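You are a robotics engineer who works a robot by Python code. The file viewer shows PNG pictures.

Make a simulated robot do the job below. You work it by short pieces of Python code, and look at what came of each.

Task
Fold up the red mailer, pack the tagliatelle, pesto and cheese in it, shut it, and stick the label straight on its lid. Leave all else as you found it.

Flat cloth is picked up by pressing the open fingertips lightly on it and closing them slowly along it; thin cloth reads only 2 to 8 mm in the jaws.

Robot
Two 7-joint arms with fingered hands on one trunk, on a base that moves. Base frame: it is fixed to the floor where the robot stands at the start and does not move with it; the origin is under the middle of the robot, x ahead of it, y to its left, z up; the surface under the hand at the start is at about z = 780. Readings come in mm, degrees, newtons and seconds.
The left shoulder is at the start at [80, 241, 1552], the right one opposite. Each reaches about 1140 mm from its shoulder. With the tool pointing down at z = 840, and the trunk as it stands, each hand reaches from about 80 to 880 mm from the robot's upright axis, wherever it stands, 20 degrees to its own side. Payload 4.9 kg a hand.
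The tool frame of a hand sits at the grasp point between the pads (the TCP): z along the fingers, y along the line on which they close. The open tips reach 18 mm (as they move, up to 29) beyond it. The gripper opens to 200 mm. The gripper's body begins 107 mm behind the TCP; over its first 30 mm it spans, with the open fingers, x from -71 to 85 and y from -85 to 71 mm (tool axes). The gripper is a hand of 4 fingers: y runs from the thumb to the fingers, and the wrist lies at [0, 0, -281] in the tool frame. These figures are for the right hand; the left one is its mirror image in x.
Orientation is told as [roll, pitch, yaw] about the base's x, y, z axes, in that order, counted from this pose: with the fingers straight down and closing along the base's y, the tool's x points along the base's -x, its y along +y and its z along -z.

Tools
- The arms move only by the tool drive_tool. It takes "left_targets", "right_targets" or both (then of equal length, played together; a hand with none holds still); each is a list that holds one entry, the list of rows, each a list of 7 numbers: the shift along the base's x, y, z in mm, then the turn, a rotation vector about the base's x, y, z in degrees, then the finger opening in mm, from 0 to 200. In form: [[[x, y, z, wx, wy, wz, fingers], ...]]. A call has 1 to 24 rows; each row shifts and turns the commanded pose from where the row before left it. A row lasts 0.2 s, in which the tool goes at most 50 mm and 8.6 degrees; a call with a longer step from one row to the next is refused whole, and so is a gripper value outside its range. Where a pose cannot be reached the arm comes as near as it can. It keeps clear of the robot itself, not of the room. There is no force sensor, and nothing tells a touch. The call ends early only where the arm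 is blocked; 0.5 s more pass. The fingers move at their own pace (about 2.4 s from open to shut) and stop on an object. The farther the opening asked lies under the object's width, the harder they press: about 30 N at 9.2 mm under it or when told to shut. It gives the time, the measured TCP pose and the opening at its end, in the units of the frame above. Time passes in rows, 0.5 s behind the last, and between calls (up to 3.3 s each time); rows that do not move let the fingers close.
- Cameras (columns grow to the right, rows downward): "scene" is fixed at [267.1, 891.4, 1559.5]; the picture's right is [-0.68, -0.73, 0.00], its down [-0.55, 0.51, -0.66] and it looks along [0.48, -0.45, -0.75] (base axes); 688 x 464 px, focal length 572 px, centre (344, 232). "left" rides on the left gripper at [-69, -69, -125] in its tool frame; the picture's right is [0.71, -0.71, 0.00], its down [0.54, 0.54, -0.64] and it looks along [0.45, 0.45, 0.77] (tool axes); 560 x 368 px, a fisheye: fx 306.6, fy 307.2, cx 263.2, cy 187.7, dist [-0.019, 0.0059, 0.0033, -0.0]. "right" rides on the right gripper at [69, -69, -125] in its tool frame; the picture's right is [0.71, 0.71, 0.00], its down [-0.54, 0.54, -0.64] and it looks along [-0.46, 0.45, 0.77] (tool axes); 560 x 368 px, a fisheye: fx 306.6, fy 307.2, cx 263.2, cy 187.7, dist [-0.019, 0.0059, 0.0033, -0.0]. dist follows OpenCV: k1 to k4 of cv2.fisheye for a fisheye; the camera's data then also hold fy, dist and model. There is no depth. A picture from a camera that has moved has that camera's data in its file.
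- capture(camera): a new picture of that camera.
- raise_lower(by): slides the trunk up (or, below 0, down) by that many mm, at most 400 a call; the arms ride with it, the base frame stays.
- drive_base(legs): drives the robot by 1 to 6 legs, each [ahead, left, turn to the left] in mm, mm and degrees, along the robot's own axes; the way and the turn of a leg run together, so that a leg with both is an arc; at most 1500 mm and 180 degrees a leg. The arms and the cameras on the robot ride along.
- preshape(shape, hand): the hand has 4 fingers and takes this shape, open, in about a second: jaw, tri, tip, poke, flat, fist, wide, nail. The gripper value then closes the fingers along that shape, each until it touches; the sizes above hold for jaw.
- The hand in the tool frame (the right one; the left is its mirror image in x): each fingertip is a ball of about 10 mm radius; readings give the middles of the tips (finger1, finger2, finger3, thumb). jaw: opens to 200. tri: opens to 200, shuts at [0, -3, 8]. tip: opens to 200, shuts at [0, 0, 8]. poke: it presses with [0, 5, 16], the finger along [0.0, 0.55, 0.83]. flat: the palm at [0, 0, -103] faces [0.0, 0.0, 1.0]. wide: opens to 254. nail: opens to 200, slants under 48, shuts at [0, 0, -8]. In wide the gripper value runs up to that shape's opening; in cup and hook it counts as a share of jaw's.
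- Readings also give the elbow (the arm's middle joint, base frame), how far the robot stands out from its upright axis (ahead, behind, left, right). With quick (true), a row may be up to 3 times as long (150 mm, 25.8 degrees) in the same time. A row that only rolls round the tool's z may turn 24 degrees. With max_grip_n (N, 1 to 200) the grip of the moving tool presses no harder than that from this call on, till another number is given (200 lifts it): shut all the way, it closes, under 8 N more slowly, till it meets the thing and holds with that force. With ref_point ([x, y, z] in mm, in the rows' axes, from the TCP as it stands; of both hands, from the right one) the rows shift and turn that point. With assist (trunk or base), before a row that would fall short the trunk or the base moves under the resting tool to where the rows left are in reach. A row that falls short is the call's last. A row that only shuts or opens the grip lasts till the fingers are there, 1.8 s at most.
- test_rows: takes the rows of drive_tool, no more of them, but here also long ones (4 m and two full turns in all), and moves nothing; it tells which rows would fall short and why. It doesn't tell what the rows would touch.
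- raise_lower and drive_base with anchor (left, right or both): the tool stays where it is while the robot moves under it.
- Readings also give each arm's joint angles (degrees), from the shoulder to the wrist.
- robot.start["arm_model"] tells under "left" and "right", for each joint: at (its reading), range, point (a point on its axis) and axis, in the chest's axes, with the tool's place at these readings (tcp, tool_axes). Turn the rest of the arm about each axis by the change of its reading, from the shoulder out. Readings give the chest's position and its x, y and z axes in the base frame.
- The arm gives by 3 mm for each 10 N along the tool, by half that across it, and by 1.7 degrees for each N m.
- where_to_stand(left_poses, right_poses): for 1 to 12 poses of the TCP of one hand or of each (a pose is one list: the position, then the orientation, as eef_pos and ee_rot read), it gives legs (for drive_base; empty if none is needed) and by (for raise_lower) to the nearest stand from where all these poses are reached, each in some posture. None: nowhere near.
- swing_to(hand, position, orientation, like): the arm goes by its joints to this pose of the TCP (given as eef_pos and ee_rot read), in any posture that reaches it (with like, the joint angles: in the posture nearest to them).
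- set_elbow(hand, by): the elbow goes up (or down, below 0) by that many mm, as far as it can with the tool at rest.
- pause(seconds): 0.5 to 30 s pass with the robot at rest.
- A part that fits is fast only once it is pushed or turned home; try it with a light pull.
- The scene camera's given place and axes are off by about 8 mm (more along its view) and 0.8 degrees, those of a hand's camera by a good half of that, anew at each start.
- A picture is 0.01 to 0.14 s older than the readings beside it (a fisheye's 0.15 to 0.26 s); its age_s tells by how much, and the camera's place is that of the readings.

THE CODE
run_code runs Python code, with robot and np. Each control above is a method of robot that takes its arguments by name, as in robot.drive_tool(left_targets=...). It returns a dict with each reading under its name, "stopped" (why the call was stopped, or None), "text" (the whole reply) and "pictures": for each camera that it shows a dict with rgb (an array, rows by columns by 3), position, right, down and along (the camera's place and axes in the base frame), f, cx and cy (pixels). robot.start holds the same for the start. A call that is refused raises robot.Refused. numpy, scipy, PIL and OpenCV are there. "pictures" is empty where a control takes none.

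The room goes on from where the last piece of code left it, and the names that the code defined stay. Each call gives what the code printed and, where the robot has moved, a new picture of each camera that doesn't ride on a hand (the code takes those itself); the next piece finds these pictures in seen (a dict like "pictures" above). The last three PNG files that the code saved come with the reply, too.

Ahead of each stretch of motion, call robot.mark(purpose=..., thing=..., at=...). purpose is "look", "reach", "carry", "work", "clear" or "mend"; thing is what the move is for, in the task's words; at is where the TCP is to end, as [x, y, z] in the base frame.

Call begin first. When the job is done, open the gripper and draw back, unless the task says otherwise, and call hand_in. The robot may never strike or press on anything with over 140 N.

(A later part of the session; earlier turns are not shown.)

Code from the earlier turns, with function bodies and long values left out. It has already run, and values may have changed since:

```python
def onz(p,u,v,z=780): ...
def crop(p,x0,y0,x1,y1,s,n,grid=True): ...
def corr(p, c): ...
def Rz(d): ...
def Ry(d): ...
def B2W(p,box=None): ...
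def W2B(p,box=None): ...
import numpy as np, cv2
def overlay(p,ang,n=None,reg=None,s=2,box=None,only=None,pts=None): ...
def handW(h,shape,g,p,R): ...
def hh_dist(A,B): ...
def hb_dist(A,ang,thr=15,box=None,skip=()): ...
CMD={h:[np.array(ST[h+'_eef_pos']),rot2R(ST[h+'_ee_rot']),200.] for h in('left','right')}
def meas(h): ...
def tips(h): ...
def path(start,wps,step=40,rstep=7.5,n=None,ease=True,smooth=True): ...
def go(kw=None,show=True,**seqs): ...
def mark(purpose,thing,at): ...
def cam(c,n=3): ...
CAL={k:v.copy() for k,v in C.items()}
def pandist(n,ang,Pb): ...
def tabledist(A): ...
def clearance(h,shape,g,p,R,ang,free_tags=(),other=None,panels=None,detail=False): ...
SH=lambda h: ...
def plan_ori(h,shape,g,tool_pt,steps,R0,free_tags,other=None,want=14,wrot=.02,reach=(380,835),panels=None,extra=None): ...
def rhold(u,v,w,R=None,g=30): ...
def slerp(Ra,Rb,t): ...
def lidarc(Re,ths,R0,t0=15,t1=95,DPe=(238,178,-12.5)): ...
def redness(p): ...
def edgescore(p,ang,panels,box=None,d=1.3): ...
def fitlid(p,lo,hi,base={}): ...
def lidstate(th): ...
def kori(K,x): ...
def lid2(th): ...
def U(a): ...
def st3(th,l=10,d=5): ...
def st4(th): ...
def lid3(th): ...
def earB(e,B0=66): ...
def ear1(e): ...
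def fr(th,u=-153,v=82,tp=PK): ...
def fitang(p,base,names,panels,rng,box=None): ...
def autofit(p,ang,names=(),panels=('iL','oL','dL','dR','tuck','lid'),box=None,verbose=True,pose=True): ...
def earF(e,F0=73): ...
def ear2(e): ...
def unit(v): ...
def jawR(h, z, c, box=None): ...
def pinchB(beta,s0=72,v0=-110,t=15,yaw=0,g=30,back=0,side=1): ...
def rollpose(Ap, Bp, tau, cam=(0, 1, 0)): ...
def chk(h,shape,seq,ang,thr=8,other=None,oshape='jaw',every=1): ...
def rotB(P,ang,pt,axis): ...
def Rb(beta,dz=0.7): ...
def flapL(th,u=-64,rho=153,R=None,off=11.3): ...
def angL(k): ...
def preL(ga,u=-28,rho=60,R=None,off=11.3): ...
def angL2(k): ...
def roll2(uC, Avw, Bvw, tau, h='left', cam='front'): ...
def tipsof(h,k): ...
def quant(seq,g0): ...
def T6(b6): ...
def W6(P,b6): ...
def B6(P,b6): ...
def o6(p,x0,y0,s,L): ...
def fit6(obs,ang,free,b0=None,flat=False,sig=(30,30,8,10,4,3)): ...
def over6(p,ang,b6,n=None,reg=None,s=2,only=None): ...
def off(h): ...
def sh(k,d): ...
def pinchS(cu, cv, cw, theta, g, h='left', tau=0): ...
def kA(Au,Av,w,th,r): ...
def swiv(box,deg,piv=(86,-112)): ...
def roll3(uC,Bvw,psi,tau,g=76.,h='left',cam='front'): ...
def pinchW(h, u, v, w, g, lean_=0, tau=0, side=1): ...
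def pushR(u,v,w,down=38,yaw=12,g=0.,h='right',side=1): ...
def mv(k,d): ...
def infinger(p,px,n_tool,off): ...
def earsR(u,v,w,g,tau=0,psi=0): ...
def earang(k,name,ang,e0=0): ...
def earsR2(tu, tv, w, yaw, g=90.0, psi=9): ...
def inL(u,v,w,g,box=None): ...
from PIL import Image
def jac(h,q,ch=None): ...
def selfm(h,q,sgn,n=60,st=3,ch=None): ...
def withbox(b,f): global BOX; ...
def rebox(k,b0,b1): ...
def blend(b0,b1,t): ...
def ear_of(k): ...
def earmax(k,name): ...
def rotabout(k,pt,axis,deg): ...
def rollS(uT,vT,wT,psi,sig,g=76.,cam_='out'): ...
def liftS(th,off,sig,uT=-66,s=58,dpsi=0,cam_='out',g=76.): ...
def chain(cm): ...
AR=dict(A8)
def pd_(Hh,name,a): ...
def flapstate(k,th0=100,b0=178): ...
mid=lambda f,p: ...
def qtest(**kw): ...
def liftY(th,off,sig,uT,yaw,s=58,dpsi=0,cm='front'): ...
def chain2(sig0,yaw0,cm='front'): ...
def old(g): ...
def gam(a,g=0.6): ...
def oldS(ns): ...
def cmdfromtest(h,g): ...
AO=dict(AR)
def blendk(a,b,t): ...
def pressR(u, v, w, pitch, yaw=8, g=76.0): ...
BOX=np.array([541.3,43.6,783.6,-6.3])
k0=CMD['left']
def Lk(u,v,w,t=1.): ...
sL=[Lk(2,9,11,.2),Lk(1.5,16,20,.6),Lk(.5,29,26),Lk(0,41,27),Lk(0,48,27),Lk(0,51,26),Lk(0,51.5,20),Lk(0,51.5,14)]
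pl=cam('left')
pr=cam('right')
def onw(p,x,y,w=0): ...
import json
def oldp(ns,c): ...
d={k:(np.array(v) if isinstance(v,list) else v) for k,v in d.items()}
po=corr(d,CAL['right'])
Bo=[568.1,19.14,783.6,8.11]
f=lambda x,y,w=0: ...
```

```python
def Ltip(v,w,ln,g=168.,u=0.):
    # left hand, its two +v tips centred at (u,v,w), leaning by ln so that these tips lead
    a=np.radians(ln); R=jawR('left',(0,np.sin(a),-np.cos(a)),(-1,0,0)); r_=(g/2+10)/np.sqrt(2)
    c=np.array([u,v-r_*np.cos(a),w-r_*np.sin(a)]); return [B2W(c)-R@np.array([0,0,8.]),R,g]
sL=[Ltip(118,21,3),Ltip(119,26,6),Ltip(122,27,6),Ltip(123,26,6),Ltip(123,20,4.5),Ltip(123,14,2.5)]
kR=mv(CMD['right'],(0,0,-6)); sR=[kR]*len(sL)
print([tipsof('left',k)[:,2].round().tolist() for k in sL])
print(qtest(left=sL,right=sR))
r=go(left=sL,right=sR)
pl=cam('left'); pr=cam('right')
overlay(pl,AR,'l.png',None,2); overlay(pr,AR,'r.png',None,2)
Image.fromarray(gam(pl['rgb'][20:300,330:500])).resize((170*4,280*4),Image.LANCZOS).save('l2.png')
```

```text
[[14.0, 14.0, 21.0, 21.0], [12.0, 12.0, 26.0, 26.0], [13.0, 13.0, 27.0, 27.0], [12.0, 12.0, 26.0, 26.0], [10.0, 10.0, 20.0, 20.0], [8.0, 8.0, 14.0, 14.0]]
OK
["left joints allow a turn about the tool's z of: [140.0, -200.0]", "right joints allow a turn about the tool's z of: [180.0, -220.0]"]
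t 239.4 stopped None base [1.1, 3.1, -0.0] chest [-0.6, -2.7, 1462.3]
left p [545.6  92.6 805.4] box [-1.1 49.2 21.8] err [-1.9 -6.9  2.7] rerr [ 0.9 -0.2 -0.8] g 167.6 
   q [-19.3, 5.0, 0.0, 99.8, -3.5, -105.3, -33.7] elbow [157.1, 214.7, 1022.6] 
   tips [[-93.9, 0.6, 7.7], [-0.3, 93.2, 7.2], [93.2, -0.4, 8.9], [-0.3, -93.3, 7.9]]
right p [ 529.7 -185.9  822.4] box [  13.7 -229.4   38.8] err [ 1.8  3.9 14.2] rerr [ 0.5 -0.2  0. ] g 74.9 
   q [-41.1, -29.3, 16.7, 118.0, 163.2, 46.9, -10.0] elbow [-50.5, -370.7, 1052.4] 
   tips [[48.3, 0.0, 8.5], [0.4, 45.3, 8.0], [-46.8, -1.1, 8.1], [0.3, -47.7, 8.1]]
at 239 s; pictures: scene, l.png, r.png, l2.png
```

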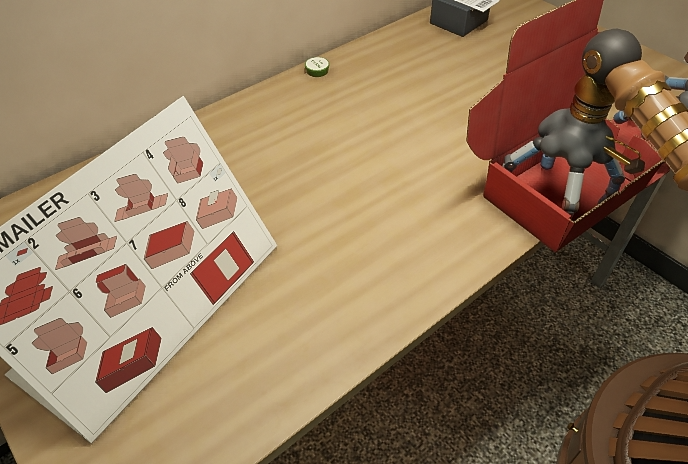

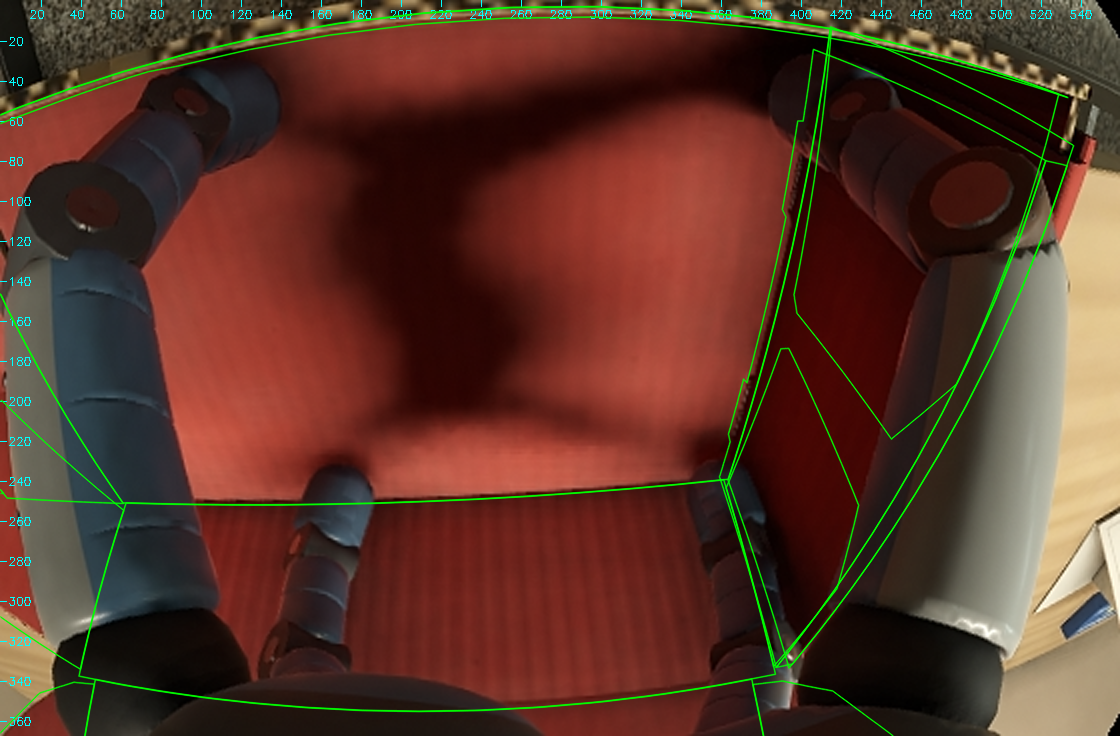

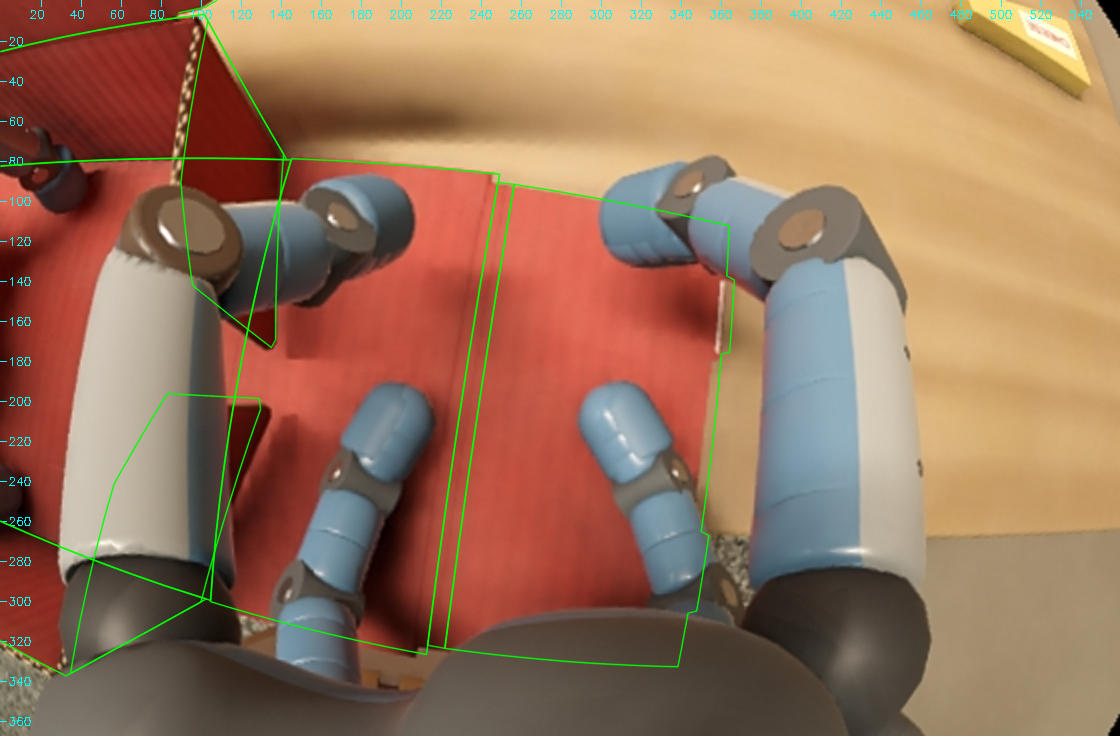

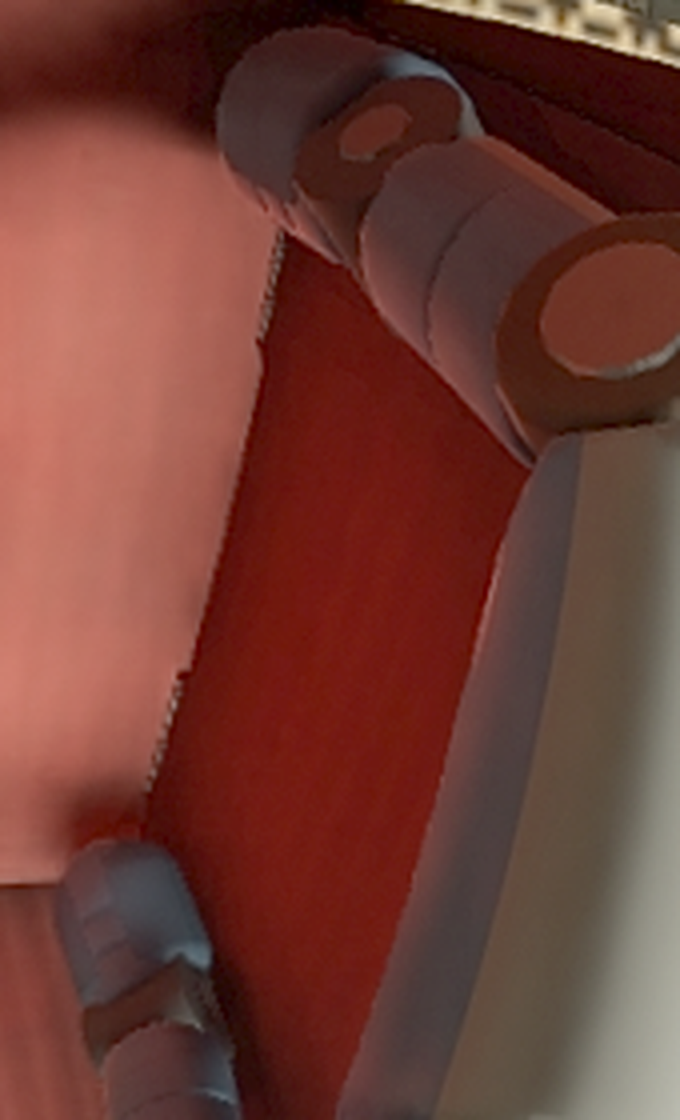

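```python
for x,y in [(262,340),(284,235),(180,680),(149,795)]:
    print('tab',onw(pl,330+x/4-.5,20+y/4-.5).round(1))
sL=[Ltip(116,14,2),Ltip(109,15,1),Ltip(106,15,0)]
kR=mv(CMD['right'],(0,0,6)); sR=[CMD['right'],kR,kR]
r=go(left=sL,right=sR)
pl=cam('left'); pr=cam('right')
overlay(pl,AR,'l.png',None,2)
Image.fromarray(gam(pl['rgb'][20:300,330:500])).resize((170*4,280*4),Image.LANCZOS).save('l2.png')
```

```text
tab [-31.8 129.1   0. ]
tab [-48.3 129.4   0. ]
tab [ 32.8 128.8   0. ]
tab [ 61.4 129.2   0. ]
["left joints allow a turn about the tool's z of: [140.0, -200.0]", "right joints allow a turn about the tool's z of: [180.0, -220.0]"]
t 241.2 stopped None base [1.1, 3.2, -0.0] chest [2.2, 0.3, 1462.5]
left p [545.   81.4 805.4] box [-0.5 38.  21.8] err [-0.6 -1.5 -1.2] rerr [ 0.1  0.1 -0. ] g 168.1 
   q [-19.3, 5.2, 0.3, 99.8, -0.2, -105.1, -32.5] elbow [155.4, 213.4, 1022.7] 
   tips [[-93.9, 0.6, 7.7], [-0.3, 93.2, 7.2], [93.9, 0.3, 8.4], [-0.3, -93.3, 7.9]]
right p [ 531.2 -184.9  825.7] box [  15.  -228.2   42.1] err [ 3.3  4.9 11.5] rerr [ 0.6 -0.5  0.1] g 75.5 
   q [-41.0, -29.5, 16.7, 118.4, 163.2, 46.7, -10.0] elbow [-51.5, -374.5, 1055.1] 
   tips [[48.3, 0.0, 8.5], [-1.7, 47.7, 8.8], [-48.2, 2.8, 8.5], [0.3, -47.7, 8.1]]
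at 241 s; pictures: scene, l.png, l2.png
```

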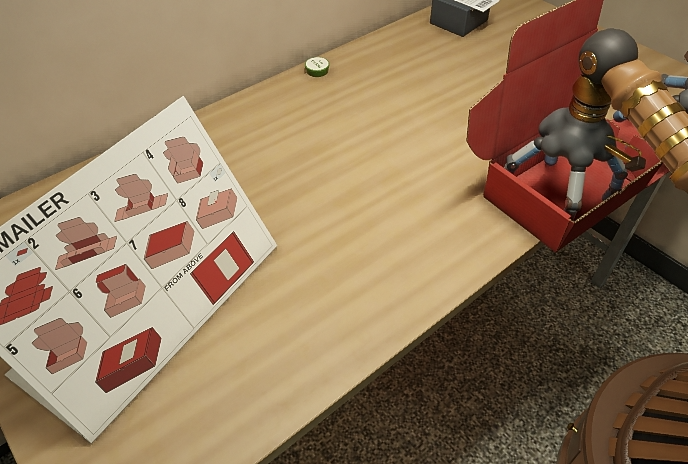

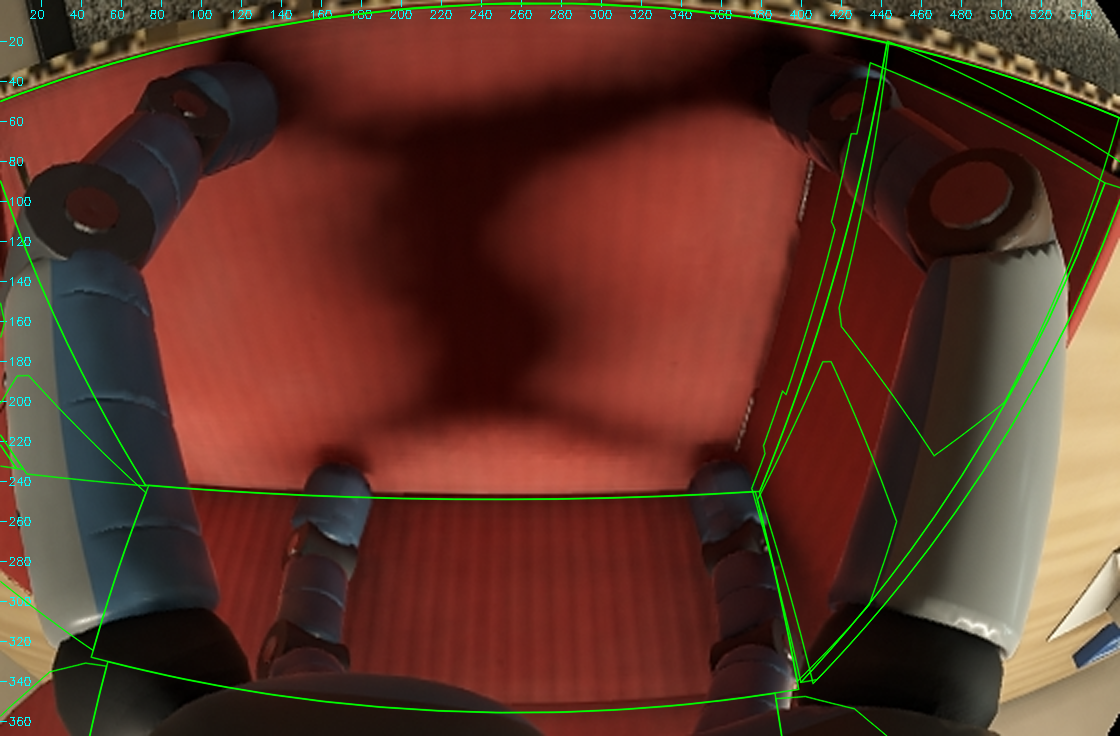

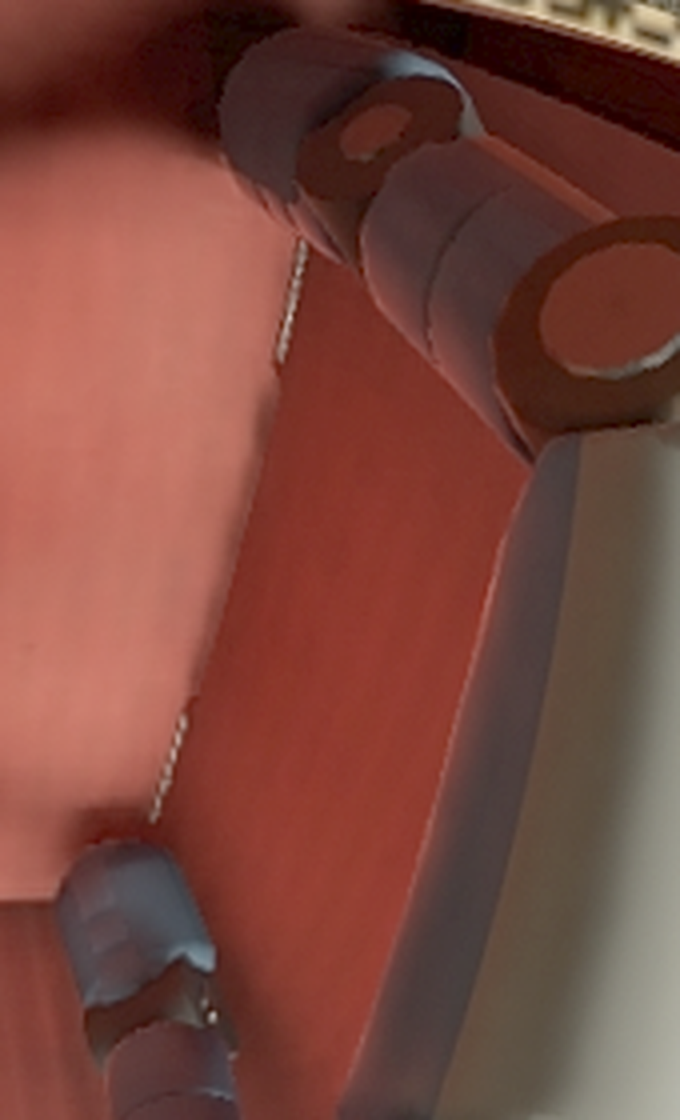

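```python
obs=o6(pr,0,0,2,[('oR',(86.5,-216,0),490,177),('iR',[(32,-306,0),(59,-306,0)],721,320),('oR',[(86.5,-216,0),(86.5,-132,0)],350,162)])
o=autofit(pr,AO,(),('iR','oR'))
print(hb_dist(handW('left','jaw',168,*meas('left')[:2]),AR,12))
def two(h,iA,iB,A,B,chi,g):
    # tip iA at A, tip iB toward B (box frame); chi: lean of the tool about AB toward the wall's side
    r_=g/2+10; mx=1 if h=='right' else -1
    T=np.array([[mx*r_,0,8],[0,r_,8],[-mx*r_,0,8],[0,-r_,8.]]); et=unit(T[iB]-T[iA]); zt=np.array([0,0,1.])
    A=np.array(A,float); e=unit(np.array(B,float)-A); z0=unit(np.array([0,0,-1.])+e*e[2]); s_=np.cross(e,z0); s_*=np.sign(s_[1])*np.sign(A[1])
    z=np.cos(np.radians(chi))*z0+np.sin(np.radians(chi))*s_
    R=Rz(BOX[3])@np.stack([e,z,np.cross(e,z)],1)@np.stack([et,zt,np.cross(et,zt)],1).T
    return [B2W(A)-R@T[iA],R,float(g)]
def lockL(uA,vA,wA,vB,wB,chi,g=168):
    d=(g/2+10)*2**.5; return two('left',3,2,(uA,vA,wA),(uA+np.sqrt(d*d-(vB-vA)**2-(wB-wA)**2),vB,wB),chi,g)
AL=dict(AR); HR=handW('right','jaw',76,*meas('right')[:2])
for g,uA,wA,chi in [(168,-46,33,8),(168,-44,28,8),(168,-40,24,6),(168,-48,36,10),(140,-38,30,12),(120,-25,30,16)]:
    k=lockL(uA,113.8,wA,127,96,chi,g); Hh=handW('left','jaw',g,k[0],k[1])
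    print(g,uA,wA,chi,tipsof('left',k).round().tolist(),hb_dist(Hh,AL,12),hh_dist(Hh,HR),qtest(left=[k]))
```

```text
auto [543.14  46.81 783.6   -6.89] {} 237
{'floor': (3.6, 17), 'F': (8.9, 1), 'B': (10.2, 11), 'eFL': (11.7, 31), 'eBL': (11.7, 21), 'sL': (10.4, 30), 'iL': (5.3, 21)}
168 -46 33 8 [[-22.0, -16.0, 17.0], [94.0, -3.0, 80.0], [70.0, 127.0, 96.0], [-46.0, 114.0, 33.0]] {'floor': (6.7, 7), 'F': (9.4, 30), 'B': (-9.8, 17), 'lid': (-8.0, 17), 'eFL': (6.2, 37), 'eBL': (5.0, 27), 'oL': (2.3, 27), 'sL': (-0.4, 27), 'iL': (-0.2, 37)} (130.9, 50, 30) OK
168 -44 28 8 [[-19.0, -16.0, 12.0], [94.0, -3.0, 80.0], [69.0, 127.0, 96.0], [-44.0, 114.0, 28.0]] {'floor': (2.1, 7), 'F': (6.4, 30), 'B': (-10.0, 17), 'lid': (-8.4, 17), 'eFL': (6.2, 37), 'eBL': (5.0, 27), 'oL': (2.3, 27), 'sL': (-0.4, 27), 'iL': (-0.2, 37)} (129.6, 50, 30) OK
168 -40 24 6 [[-17.0, -17.0, 12.0], [94.0, -3.0, 84.0], [71.0, 127.0, 96.0], [-40.0, 114.0, 24.0]] {'floor': (2.3, 7), 'F': (7.2, 30), 'B': (-8.8, 17), 'lid': (-9.5, 17), 'eFL': (6.2, 37), 'eBL': (5.0, 27), 'oL': (2.3, 27), 'sL': (-0.4, 27), 'iL': (-0.2, 37)} (133.5, 50, 30) OK
168 -48 36 10 [[-23.0, -15.0, 15.0], [95.0, -2.0, 75.0], [70.0, 127.0, 96.0], [-48.0, 114.0, 36.0]] {'floor': (5.4, 7), 'F': (10.2, 31), 'B': (-11.2, 17), 'lid': (-7.7, 12), 'eFL': (6.2, 37), 'eBL': (5.0, 27), 'oL': (2.3, 27), 'sL': (-0.4, 27), 'iL': (-0.2, 37)} (126.5, 50, 30) OK
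140 -38 30 12 [[-9.0, 6.0, 11.0], [82.0, 19.0, 77.0], [53.0, 127.0, 96.0], [-38.0, 114.0, 30.0]] {'floor': (0.9, 7), 'F': (0.0, 30), 'B': (1.3, 17), 'lid': (3.1, 17), 'eFL': (6.2, 37), 'eBL': (4.5, 27), 'oL': (2.3, 27), 'sL': (-0.4, 27), 'iL': (-0.2, 37)} (128.0, 50, 30) OK
120 -25 30 16 [[10.0, 23.0, 10.0], [83.0, 37.0, 76.0], [48.0, 127.0, 96.0], [-25.0, 114.0, 30.0]] {'floor': (-0.3, 7), 'F': (4.0, 30), 'B': (1.1, 17), 'lid': (3.1, 12), 'eFL': (6.2, 37), 'eBL': (4.3, 27), 'oL': (2.3, 27), 'sL': (-0.4, 27), 'iL': (-0.2, 37)} (121.5, 50, 30) OK
at 241 s; pictures: scene
```

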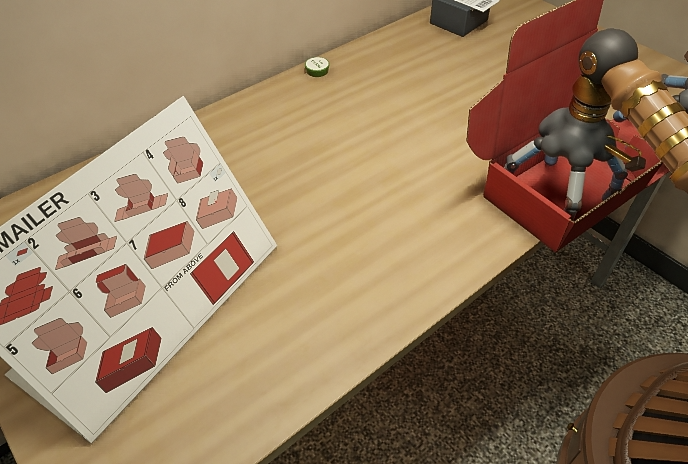

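```python
BOX=np.array([543.0,46.5,783.6,-6.8])
from scipy.optimize import differential_evolution
def clear_(k,h,excl,a):
    Hh=handW(h,'jaw',k[2],k[0],k[1]); m=[]
    keep=~np.isin(Hh[:,4],excl); o=hb_dist(Hh[keep],a,30); o2=hb_dist(Hh[~keep],a,30)
    side=[v[0]+4 for n,v in o.items() if n in('iL','sL','oL','iR','sR','oR','eFL','eBL')]
    return min([v[0] for n,v in o.items() if n not in('iL','sL','oL','eFL','eBL')]+[x+2 for x in side]+[v[0] for n,v in o2.items() if n in('F','B','lid','dL','floor')]+[30]),o
best=[]
for g in (100,110,120,130,140):
  for wA in (28,34,40):
    for chi in (6,10,14,18):
      for uA in range(-48,-10,4):
        d=(g/2+10)*2**.5
        if d*d<13.2**2+(96-wA)**2+400: continue
        k=lockL(uA,113.8,wA,127,96,chi,g); c,o=clear_(k,'left',(37,32,27,22),AL); best.append((round(c,1),g,wA,chi,uA))
best.sort(reverse=True); print(best[:25])
print([b for b in best if b[2]<=34][:10])
AL2=dict(AR); AL2.update(oL=88,sL=62,iL=112)
overlay(pl,AL2,'l.png',(380,0,560,260),5)
```

```text
[(6.8, 100, 40, 18, -20), (5.4, 100, 34, 14, -12), (5.3, 110, 34, 14, -20), (5.1, 110, 40, 14, -24), (5.1, 100, 40, 14, -16), (5.1, 100, 40, 14, -20), (4.6, 140, 40, 10, -44), (4.5, 120, 40, 14, -32), (4.3, 130, 40, 10, -36), (4.3, 110, 40, 18, -28), (4.2, 120, 28, 10, -20), (4.1, 120, 34, 10, -24), (4.1, 100, 34, 10, -12), (3.9, 110, 34, 10, -16), (3.9, 110, 34, 10, -20), (3.7, 120, 40, 10, -28), (3.7, 120, 40, 10, -32), (3.7, 120, 34, 14, -28), (3.6, 140, 28, 6, -32), (3.6, 100, 40, 18, -16), (3.5, 140, 34, 6, -36), (3.5, 130, 34, 10, -32), (3.5, 100, 40, 18, -24), (3.4, 110, 40, 14, -28), (3.4, 110, 40, 10, -20)]
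[(5.4, 100, 34, 14, -12), (5.3, 110, 34, 14, -20), (4.2, 120, 28, 10, -20), (4.1, 120, 34, 10, -24), (4.1, 100, 34, 10, -12), (3.9, 110, 34, 10, -16), (3.9, 110, 34, 10, -20), (3.7, 120, 34, 14, -28), (3.6, 140, 28, 6, -32), (3.5, 140, 34, 6, -36)]
at 241 s; pictures: l.png
```

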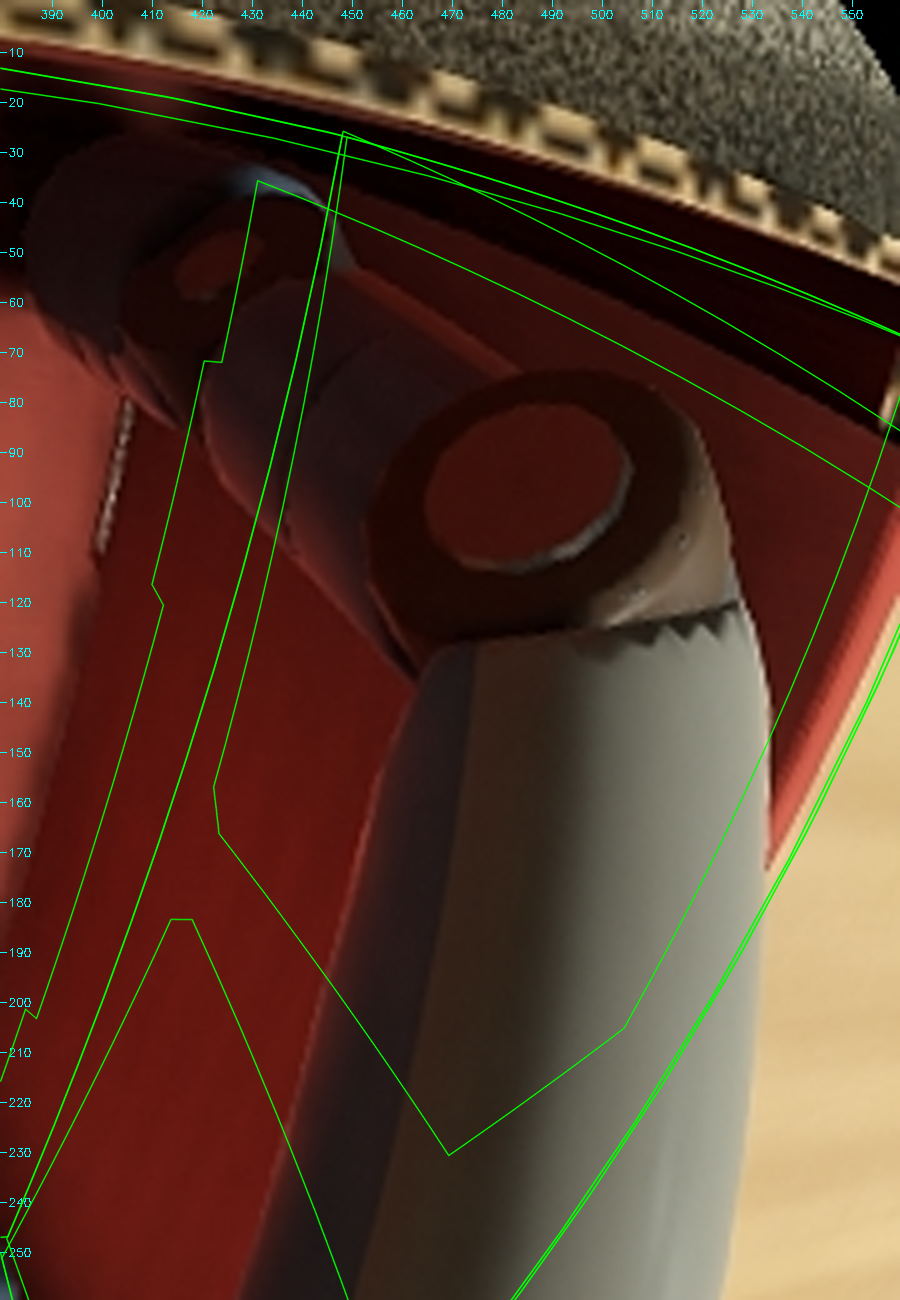

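```python
BOX=np.array([541.8,46.0,783.6,-6.7])
KK=[lockL(-58,103,20,101,34,5,150),lockL(-44,102,28,99,60,10,128),lockL(-32,102,33,101,86,13,112),lockL(-24,106,36,112,103,14,110),lockL(-21,110,36,124,103,14,110),lockL(-21,114.5,35,127.5,101,14,110)]
sL=path(CMD['left'],KK,step=25,rstep=7)
print(len(sL))
for k in sL:
    Hh=handW('left','jaw',k[2],k[0],k[1]); print(round(k[2]),tipsof('left',k)[2:].round().tolist(),hb_dist(Hh,AL2,7))
print(qtest(left=sL))
```

```text
10
161 [[64.0, 103.0, 23.0], [-64.0, 103.0, 17.0]] {'floor': (2.3, 7), 'iL': (4.0, 31)}
147 [[60.0, 101.0, 38.0], [-56.0, 103.0, 21.0]] {'floor': (-0.7, 7), 'iL': (4.2, 31)}
134 [[57.0, 100.0, 53.0], [-48.0, 102.0, 26.0]] {'floor': (-0.0, 7), 'iL': (4.4, 31)}
125 [[54.0, 99.0, 65.0], [-42.0, 102.0, 29.0]] {'floor': (1.6, 7), 'F': (6.7, 30), 'iL': (4.7, 31)}
119 [[49.0, 100.0, 76.0], [-37.0, 102.0, 31.0]] {'floor': (3.3, 7), 'F': (2.8, 30), 'iL': (4.7, 31)}
112 [[45.0, 101.0, 86.0], [-32.0, 102.0, 33.0]] {'floor': (5.7, 7), 'F': (0.7, 30), 'iL': (4.2, 31)}
111 [[42.0, 106.0, 96.0], [-30.0, 103.0, 35.0]] {'F': (-2.6, 30), 'iL': (4.1, 31)}
110 [[39.0, 111.0, 103.0], [-25.0, 106.0, 36.0]] {'F': (-3.0, 30), 'iL': (3.1, 31)}
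110 [[41.0, 122.0, 103.0], [-21.0, 109.0, 36.0]] {'F': (1.2, 30), 'sL': (6.2, 27), 'iL': (1.2, 37)}
110 [[42.0, 127.0, 101.0], [-21.0, 114.0, 35.0]] {'F': (1.7, 30), 'eFL': (5.5, 37), 'sL': (2.1, 27), 'iL': (-4.5, 37)}
OK
at 241 s; pictures: scene
```

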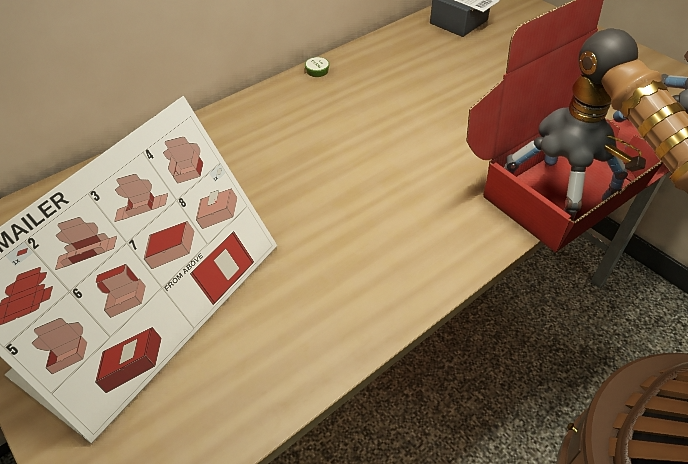

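```python
KK=[lockL(-56,103,25,101,38,4,150),lockL(-40,102,33,99,64,9,128),lockL(-24,102,38,101,88,13,112),lockL(-15,106,40,112,103,14,110),lockL(-16,110,40,124,104,14,110),lockL(-17,115,39,127,102,14,110)]
sL=path(CMD['left'],KK,step=25,rstep=7)
kP=lockL(-18,117,33,128,90,13,110)
ok=True
for k in sL+[kP]:
    Hh=handW('left','jaw',k[2],k[0],k[1]); o=hb_dist(Hh,AL2,7); print(round(k[2]),tipsof('left',k)[2:].round().tolist(),o)
print(qtest(left=sL+[kP]))
```

```text
160 [[65.0, 103.0, 26.0], [-63.0, 103.0, 20.0]] {'floor': (5.9, 7), 'iL': (4.1, 31)}
146 [[63.0, 101.0, 43.0], [-53.0, 103.0, 27.0]] {'floor': (6.8, 7), 'iL': (4.3, 31)}
134 [[61.0, 100.0, 57.0], [-45.0, 102.0, 31.0]] {'iL': (4.7, 31)}
125 [[59.0, 99.0, 69.0], [-37.0, 102.0, 34.0]] {'iL': (5.2, 31)}
118 [[57.0, 100.0, 79.0], [-31.0, 102.0, 36.0]] {'iL': (5.3, 31)}
112 [[55.0, 101.0, 88.0], [-24.0, 102.0, 38.0]] {'iL': (4.9, 31)}
111 [[53.0, 106.0, 97.0], [-19.0, 103.0, 40.0]] {'iL': (5.1, 31)}
110 [[52.0, 112.0, 103.0], [-15.0, 106.0, 40.0]] {'iL': (3.4, 31)}
110 [[49.0, 123.0, 104.0], [-16.0, 110.0, 40.0]] {'B': (3.1, 17), 'lid': (2.5, 17), 'sL': (6.3, 27), 'iL': (1.0, 37)}
110 [[49.0, 127.0, 102.0], [-17.0, 115.0, 39.0]] {'B': (4.9, 17), 'lid': (4.8, 17), 'eFL': (4.5, 31), 'sL': (3.2, 27), 'iL': (-4.5, 37)}
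110 [[53.0, 128.0, 90.0], [-18.0, 117.0, 33.0]] {'floor': (6.8, 7), 'B': (3.8, 17), 'lid': (5.4, 12), 'eFL': (1.2, 31), 'eBL': (-1.5, 27), 'oL': (-1.0, 27), 'sL': (-8.1, 27), 'iL': (-8.3, 27)}
OK
at 241 s; pictures: scene
```

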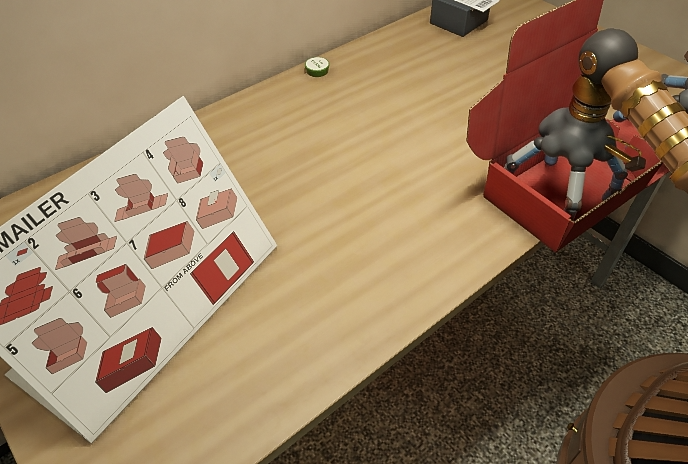

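```python
sL=[mv(k,(-1.5,0,0)) for k in sL]
r=go(left=sL)
ps=cam('scene'); pl=cam('left')
print(np.round([W2B(t) for t in tips('left')],1))
overlay(pl,AL2,'l.png',None,2); overlay(ps,AL2,'s.png',(460,110,640,260),6,pts=None)
Image.fromarray(gam(pl['rgb'])).resize((1120,736),Image.LANCZOS).save('l2.png')
```

```text
["left joints allow a turn about the tool's z of: [170.0, -180.0]"]
t 243.7 stopped None base [1.1, 3.2, -0.0] chest [0.8, -0.1, 1462.3]
left p [577.2 118.1 852. ] box [26.7 75.7 68.4] err [ 1.7 -0.1  0.3] rerr [-0.2  0.1  0.4] g 110.0 
   q [-24.0, -10.4, -7.6, 110.9, -38.2, -74.5, -2.5] elbow [42.0, 252.4, 1015.2] 
   tips [[-63.3, -0.7, 8.3], [-0.5, 63.8, 8.2], [63.8, 0.0, 8.5], [-0.4, -64.9, 7.9]]
right p [ 530.4 -186.   823.1] box [  15.7 -231.7   39.5] err [2.5 3.8 8.9] rerr [ 0.4 -0.3  0.1] g 75.5 
   q [-41.1, -29.5, 16.7, 118.2, 163.3, 46.7, -10.1] elbow [-51.5, -374.5, 1055.1] 
   tips [[48.3, 0.0, 8.5], [0.2, 47.2, 7.6], [-48.1, -0.5, 7.7], [0.3, -47.7, 8.1]]
[[ 14.5  31.6  23.9]
 [ 79.4  42.9  85.3]
 [ 48.8 126.7 101. ]
 [-17.2 114.3  39.1]]
at 244 s; pictures: scene, l.png, s.png, l2.png
```

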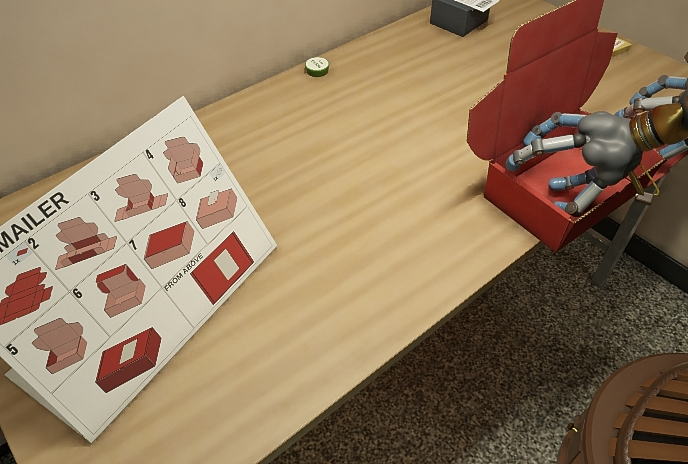

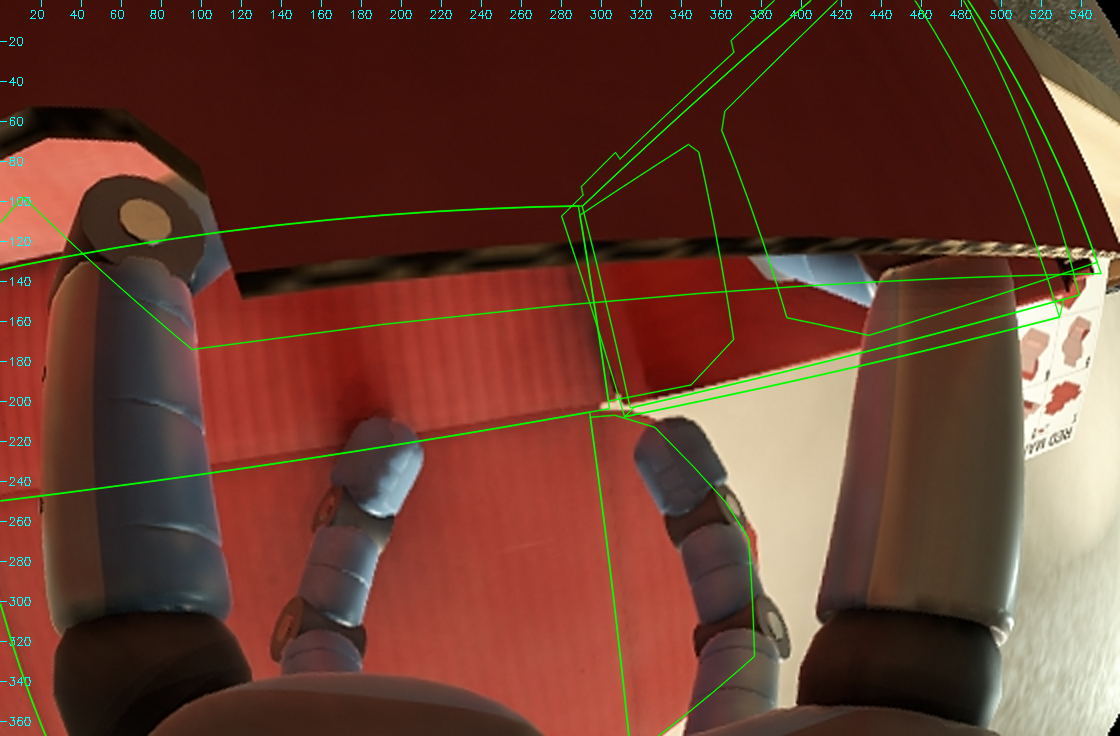

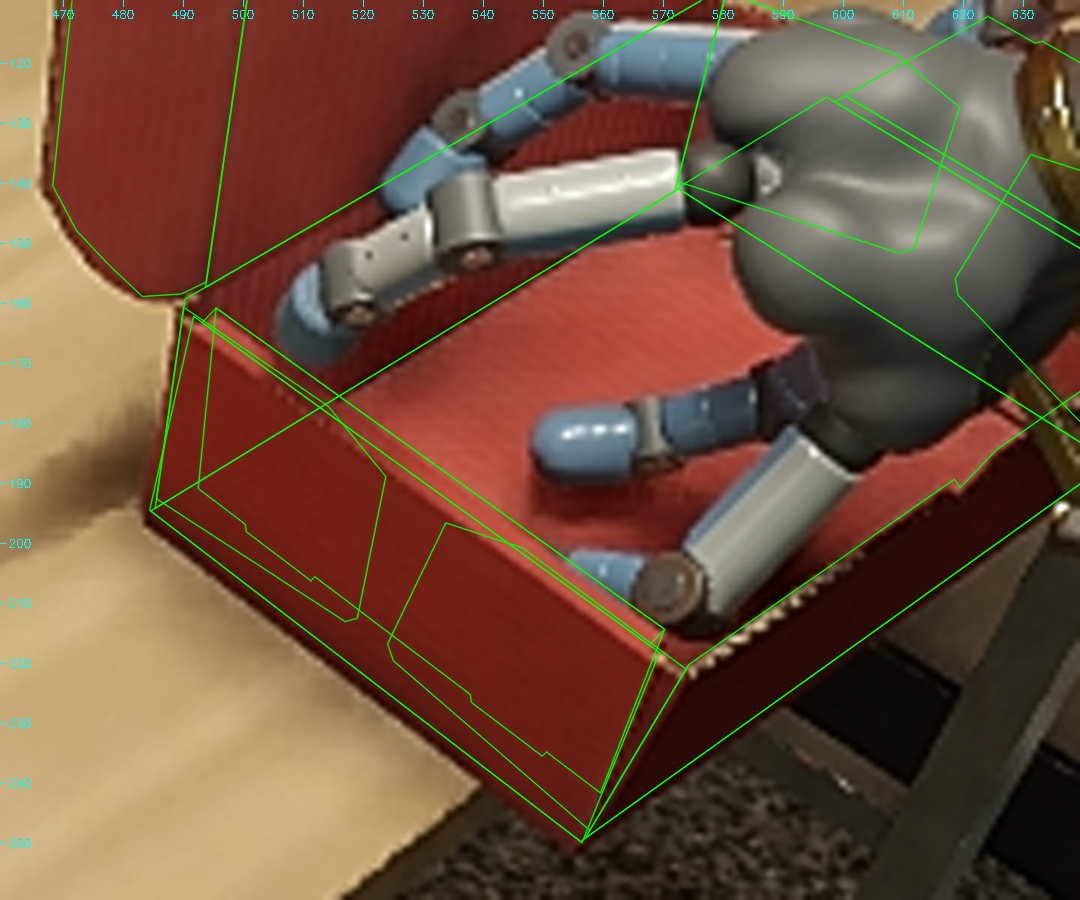

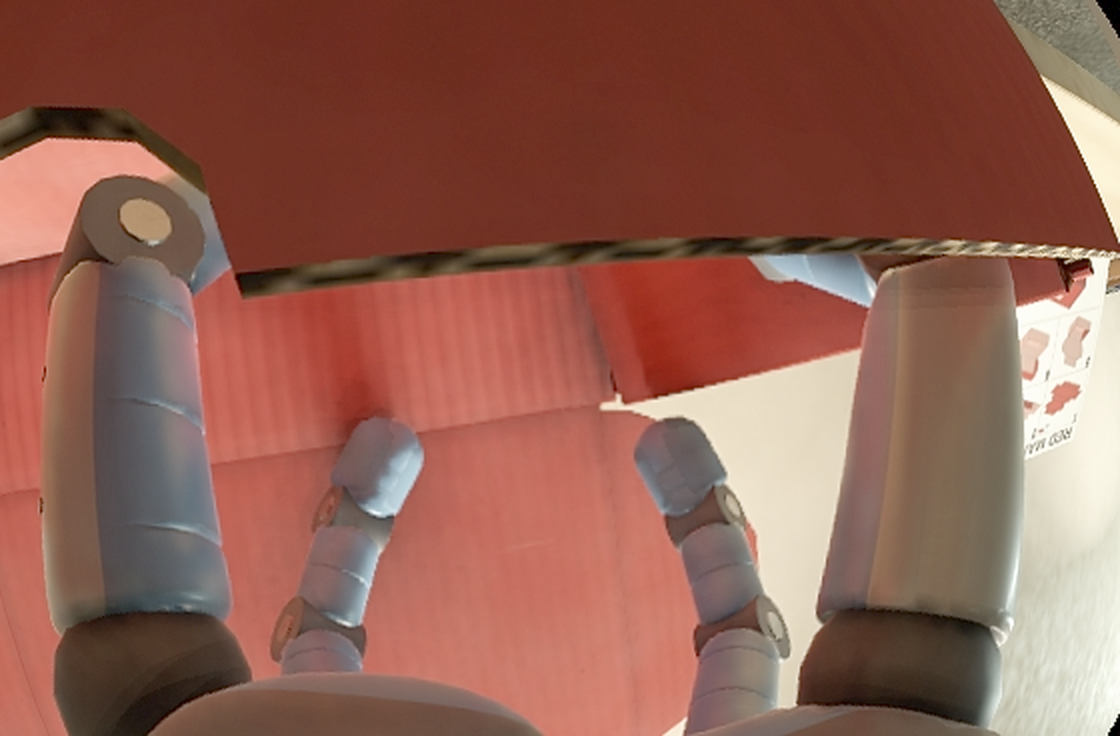

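```python
sL=[lockL(-19,120,38,129.5,101,14,110),lockL(-19,121,36,130,96,14,110),lockL(-19.5,121,33,130,91,13.5,110),lockL(-20,120.5,31,130,87,13,110),lockL(-20,120.5,31,130,87,13,110)]
print(hb_dist(handW('left','jaw',110,sL[-1][0],sL[-1][1]),AL2,7))
mark('work','red mailer',sL[-1][0])
r=go(left=sL)
ps=cam('scene'); pl=cam('left')
print(np.round([W2B(t) for t in tips('left')],1))
overlay(pl,AR,'l.png',None,2); crop(ps,460,110,640,260,6,'s.png')
```

```text
{'floor': (4.6, 7), 'B': (6.6, 17), 'eFL': (-2.9, 31), 'eBL': (-5.0, 27), 'oL': (-4.3, 27), 'sL': (-10.2, 27), 'iL': (-11.5, 31)}
["left joints allow a turn about the tool's z of: [160.0, -190.0]"]
t 245.2 stopped None base [1.1, 3.2, -0.0] chest [1.3, -1.2, 1462.2]
left p [572.1 118.3 845.8] box [21.7 75.3 62.2] err [-2.5 -3.7  5.2] rerr [ 0.5 -0.4  0.6] g 108.3 
   q [-23.2, -9.7, -6.2, 111.6, -32.2, -76.7, -9.8] elbow [44.9, 250.3, 1012.3] 
   tips [[-65.4, -0.5, 7.8], [-0.5, 63.8, 8.2], [66.4, -0.1, 7.6], [-0.4, -61.9, 8.1]]
right p [ 529.8 -186.5  823.1] box [  15.2 -232.3   39.5] err [1.9 3.3 8.9] rerr [ 0.4 -0.1 -0.1] g 76.1 
   q [-41.2, -29.4, 16.8, 118.2, 163.3, 47.1, -10.2] elbow [-52.2, -370.0, 1053.1] 
   tips [[48.3, 0.0, 8.5], [0.2, 47.2, 7.6], [-48.1, -0.5, 7.7], [0.3, -47.7, 8.1]]
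[[  2.2  29.6  19. ]
 [ 73.7  39.7  75. ]
 [ 49.7 127.1  94. ]
 [-20.1 114.3  37. ]]
at 245 s; pictures: scene, l.png, s.png
```

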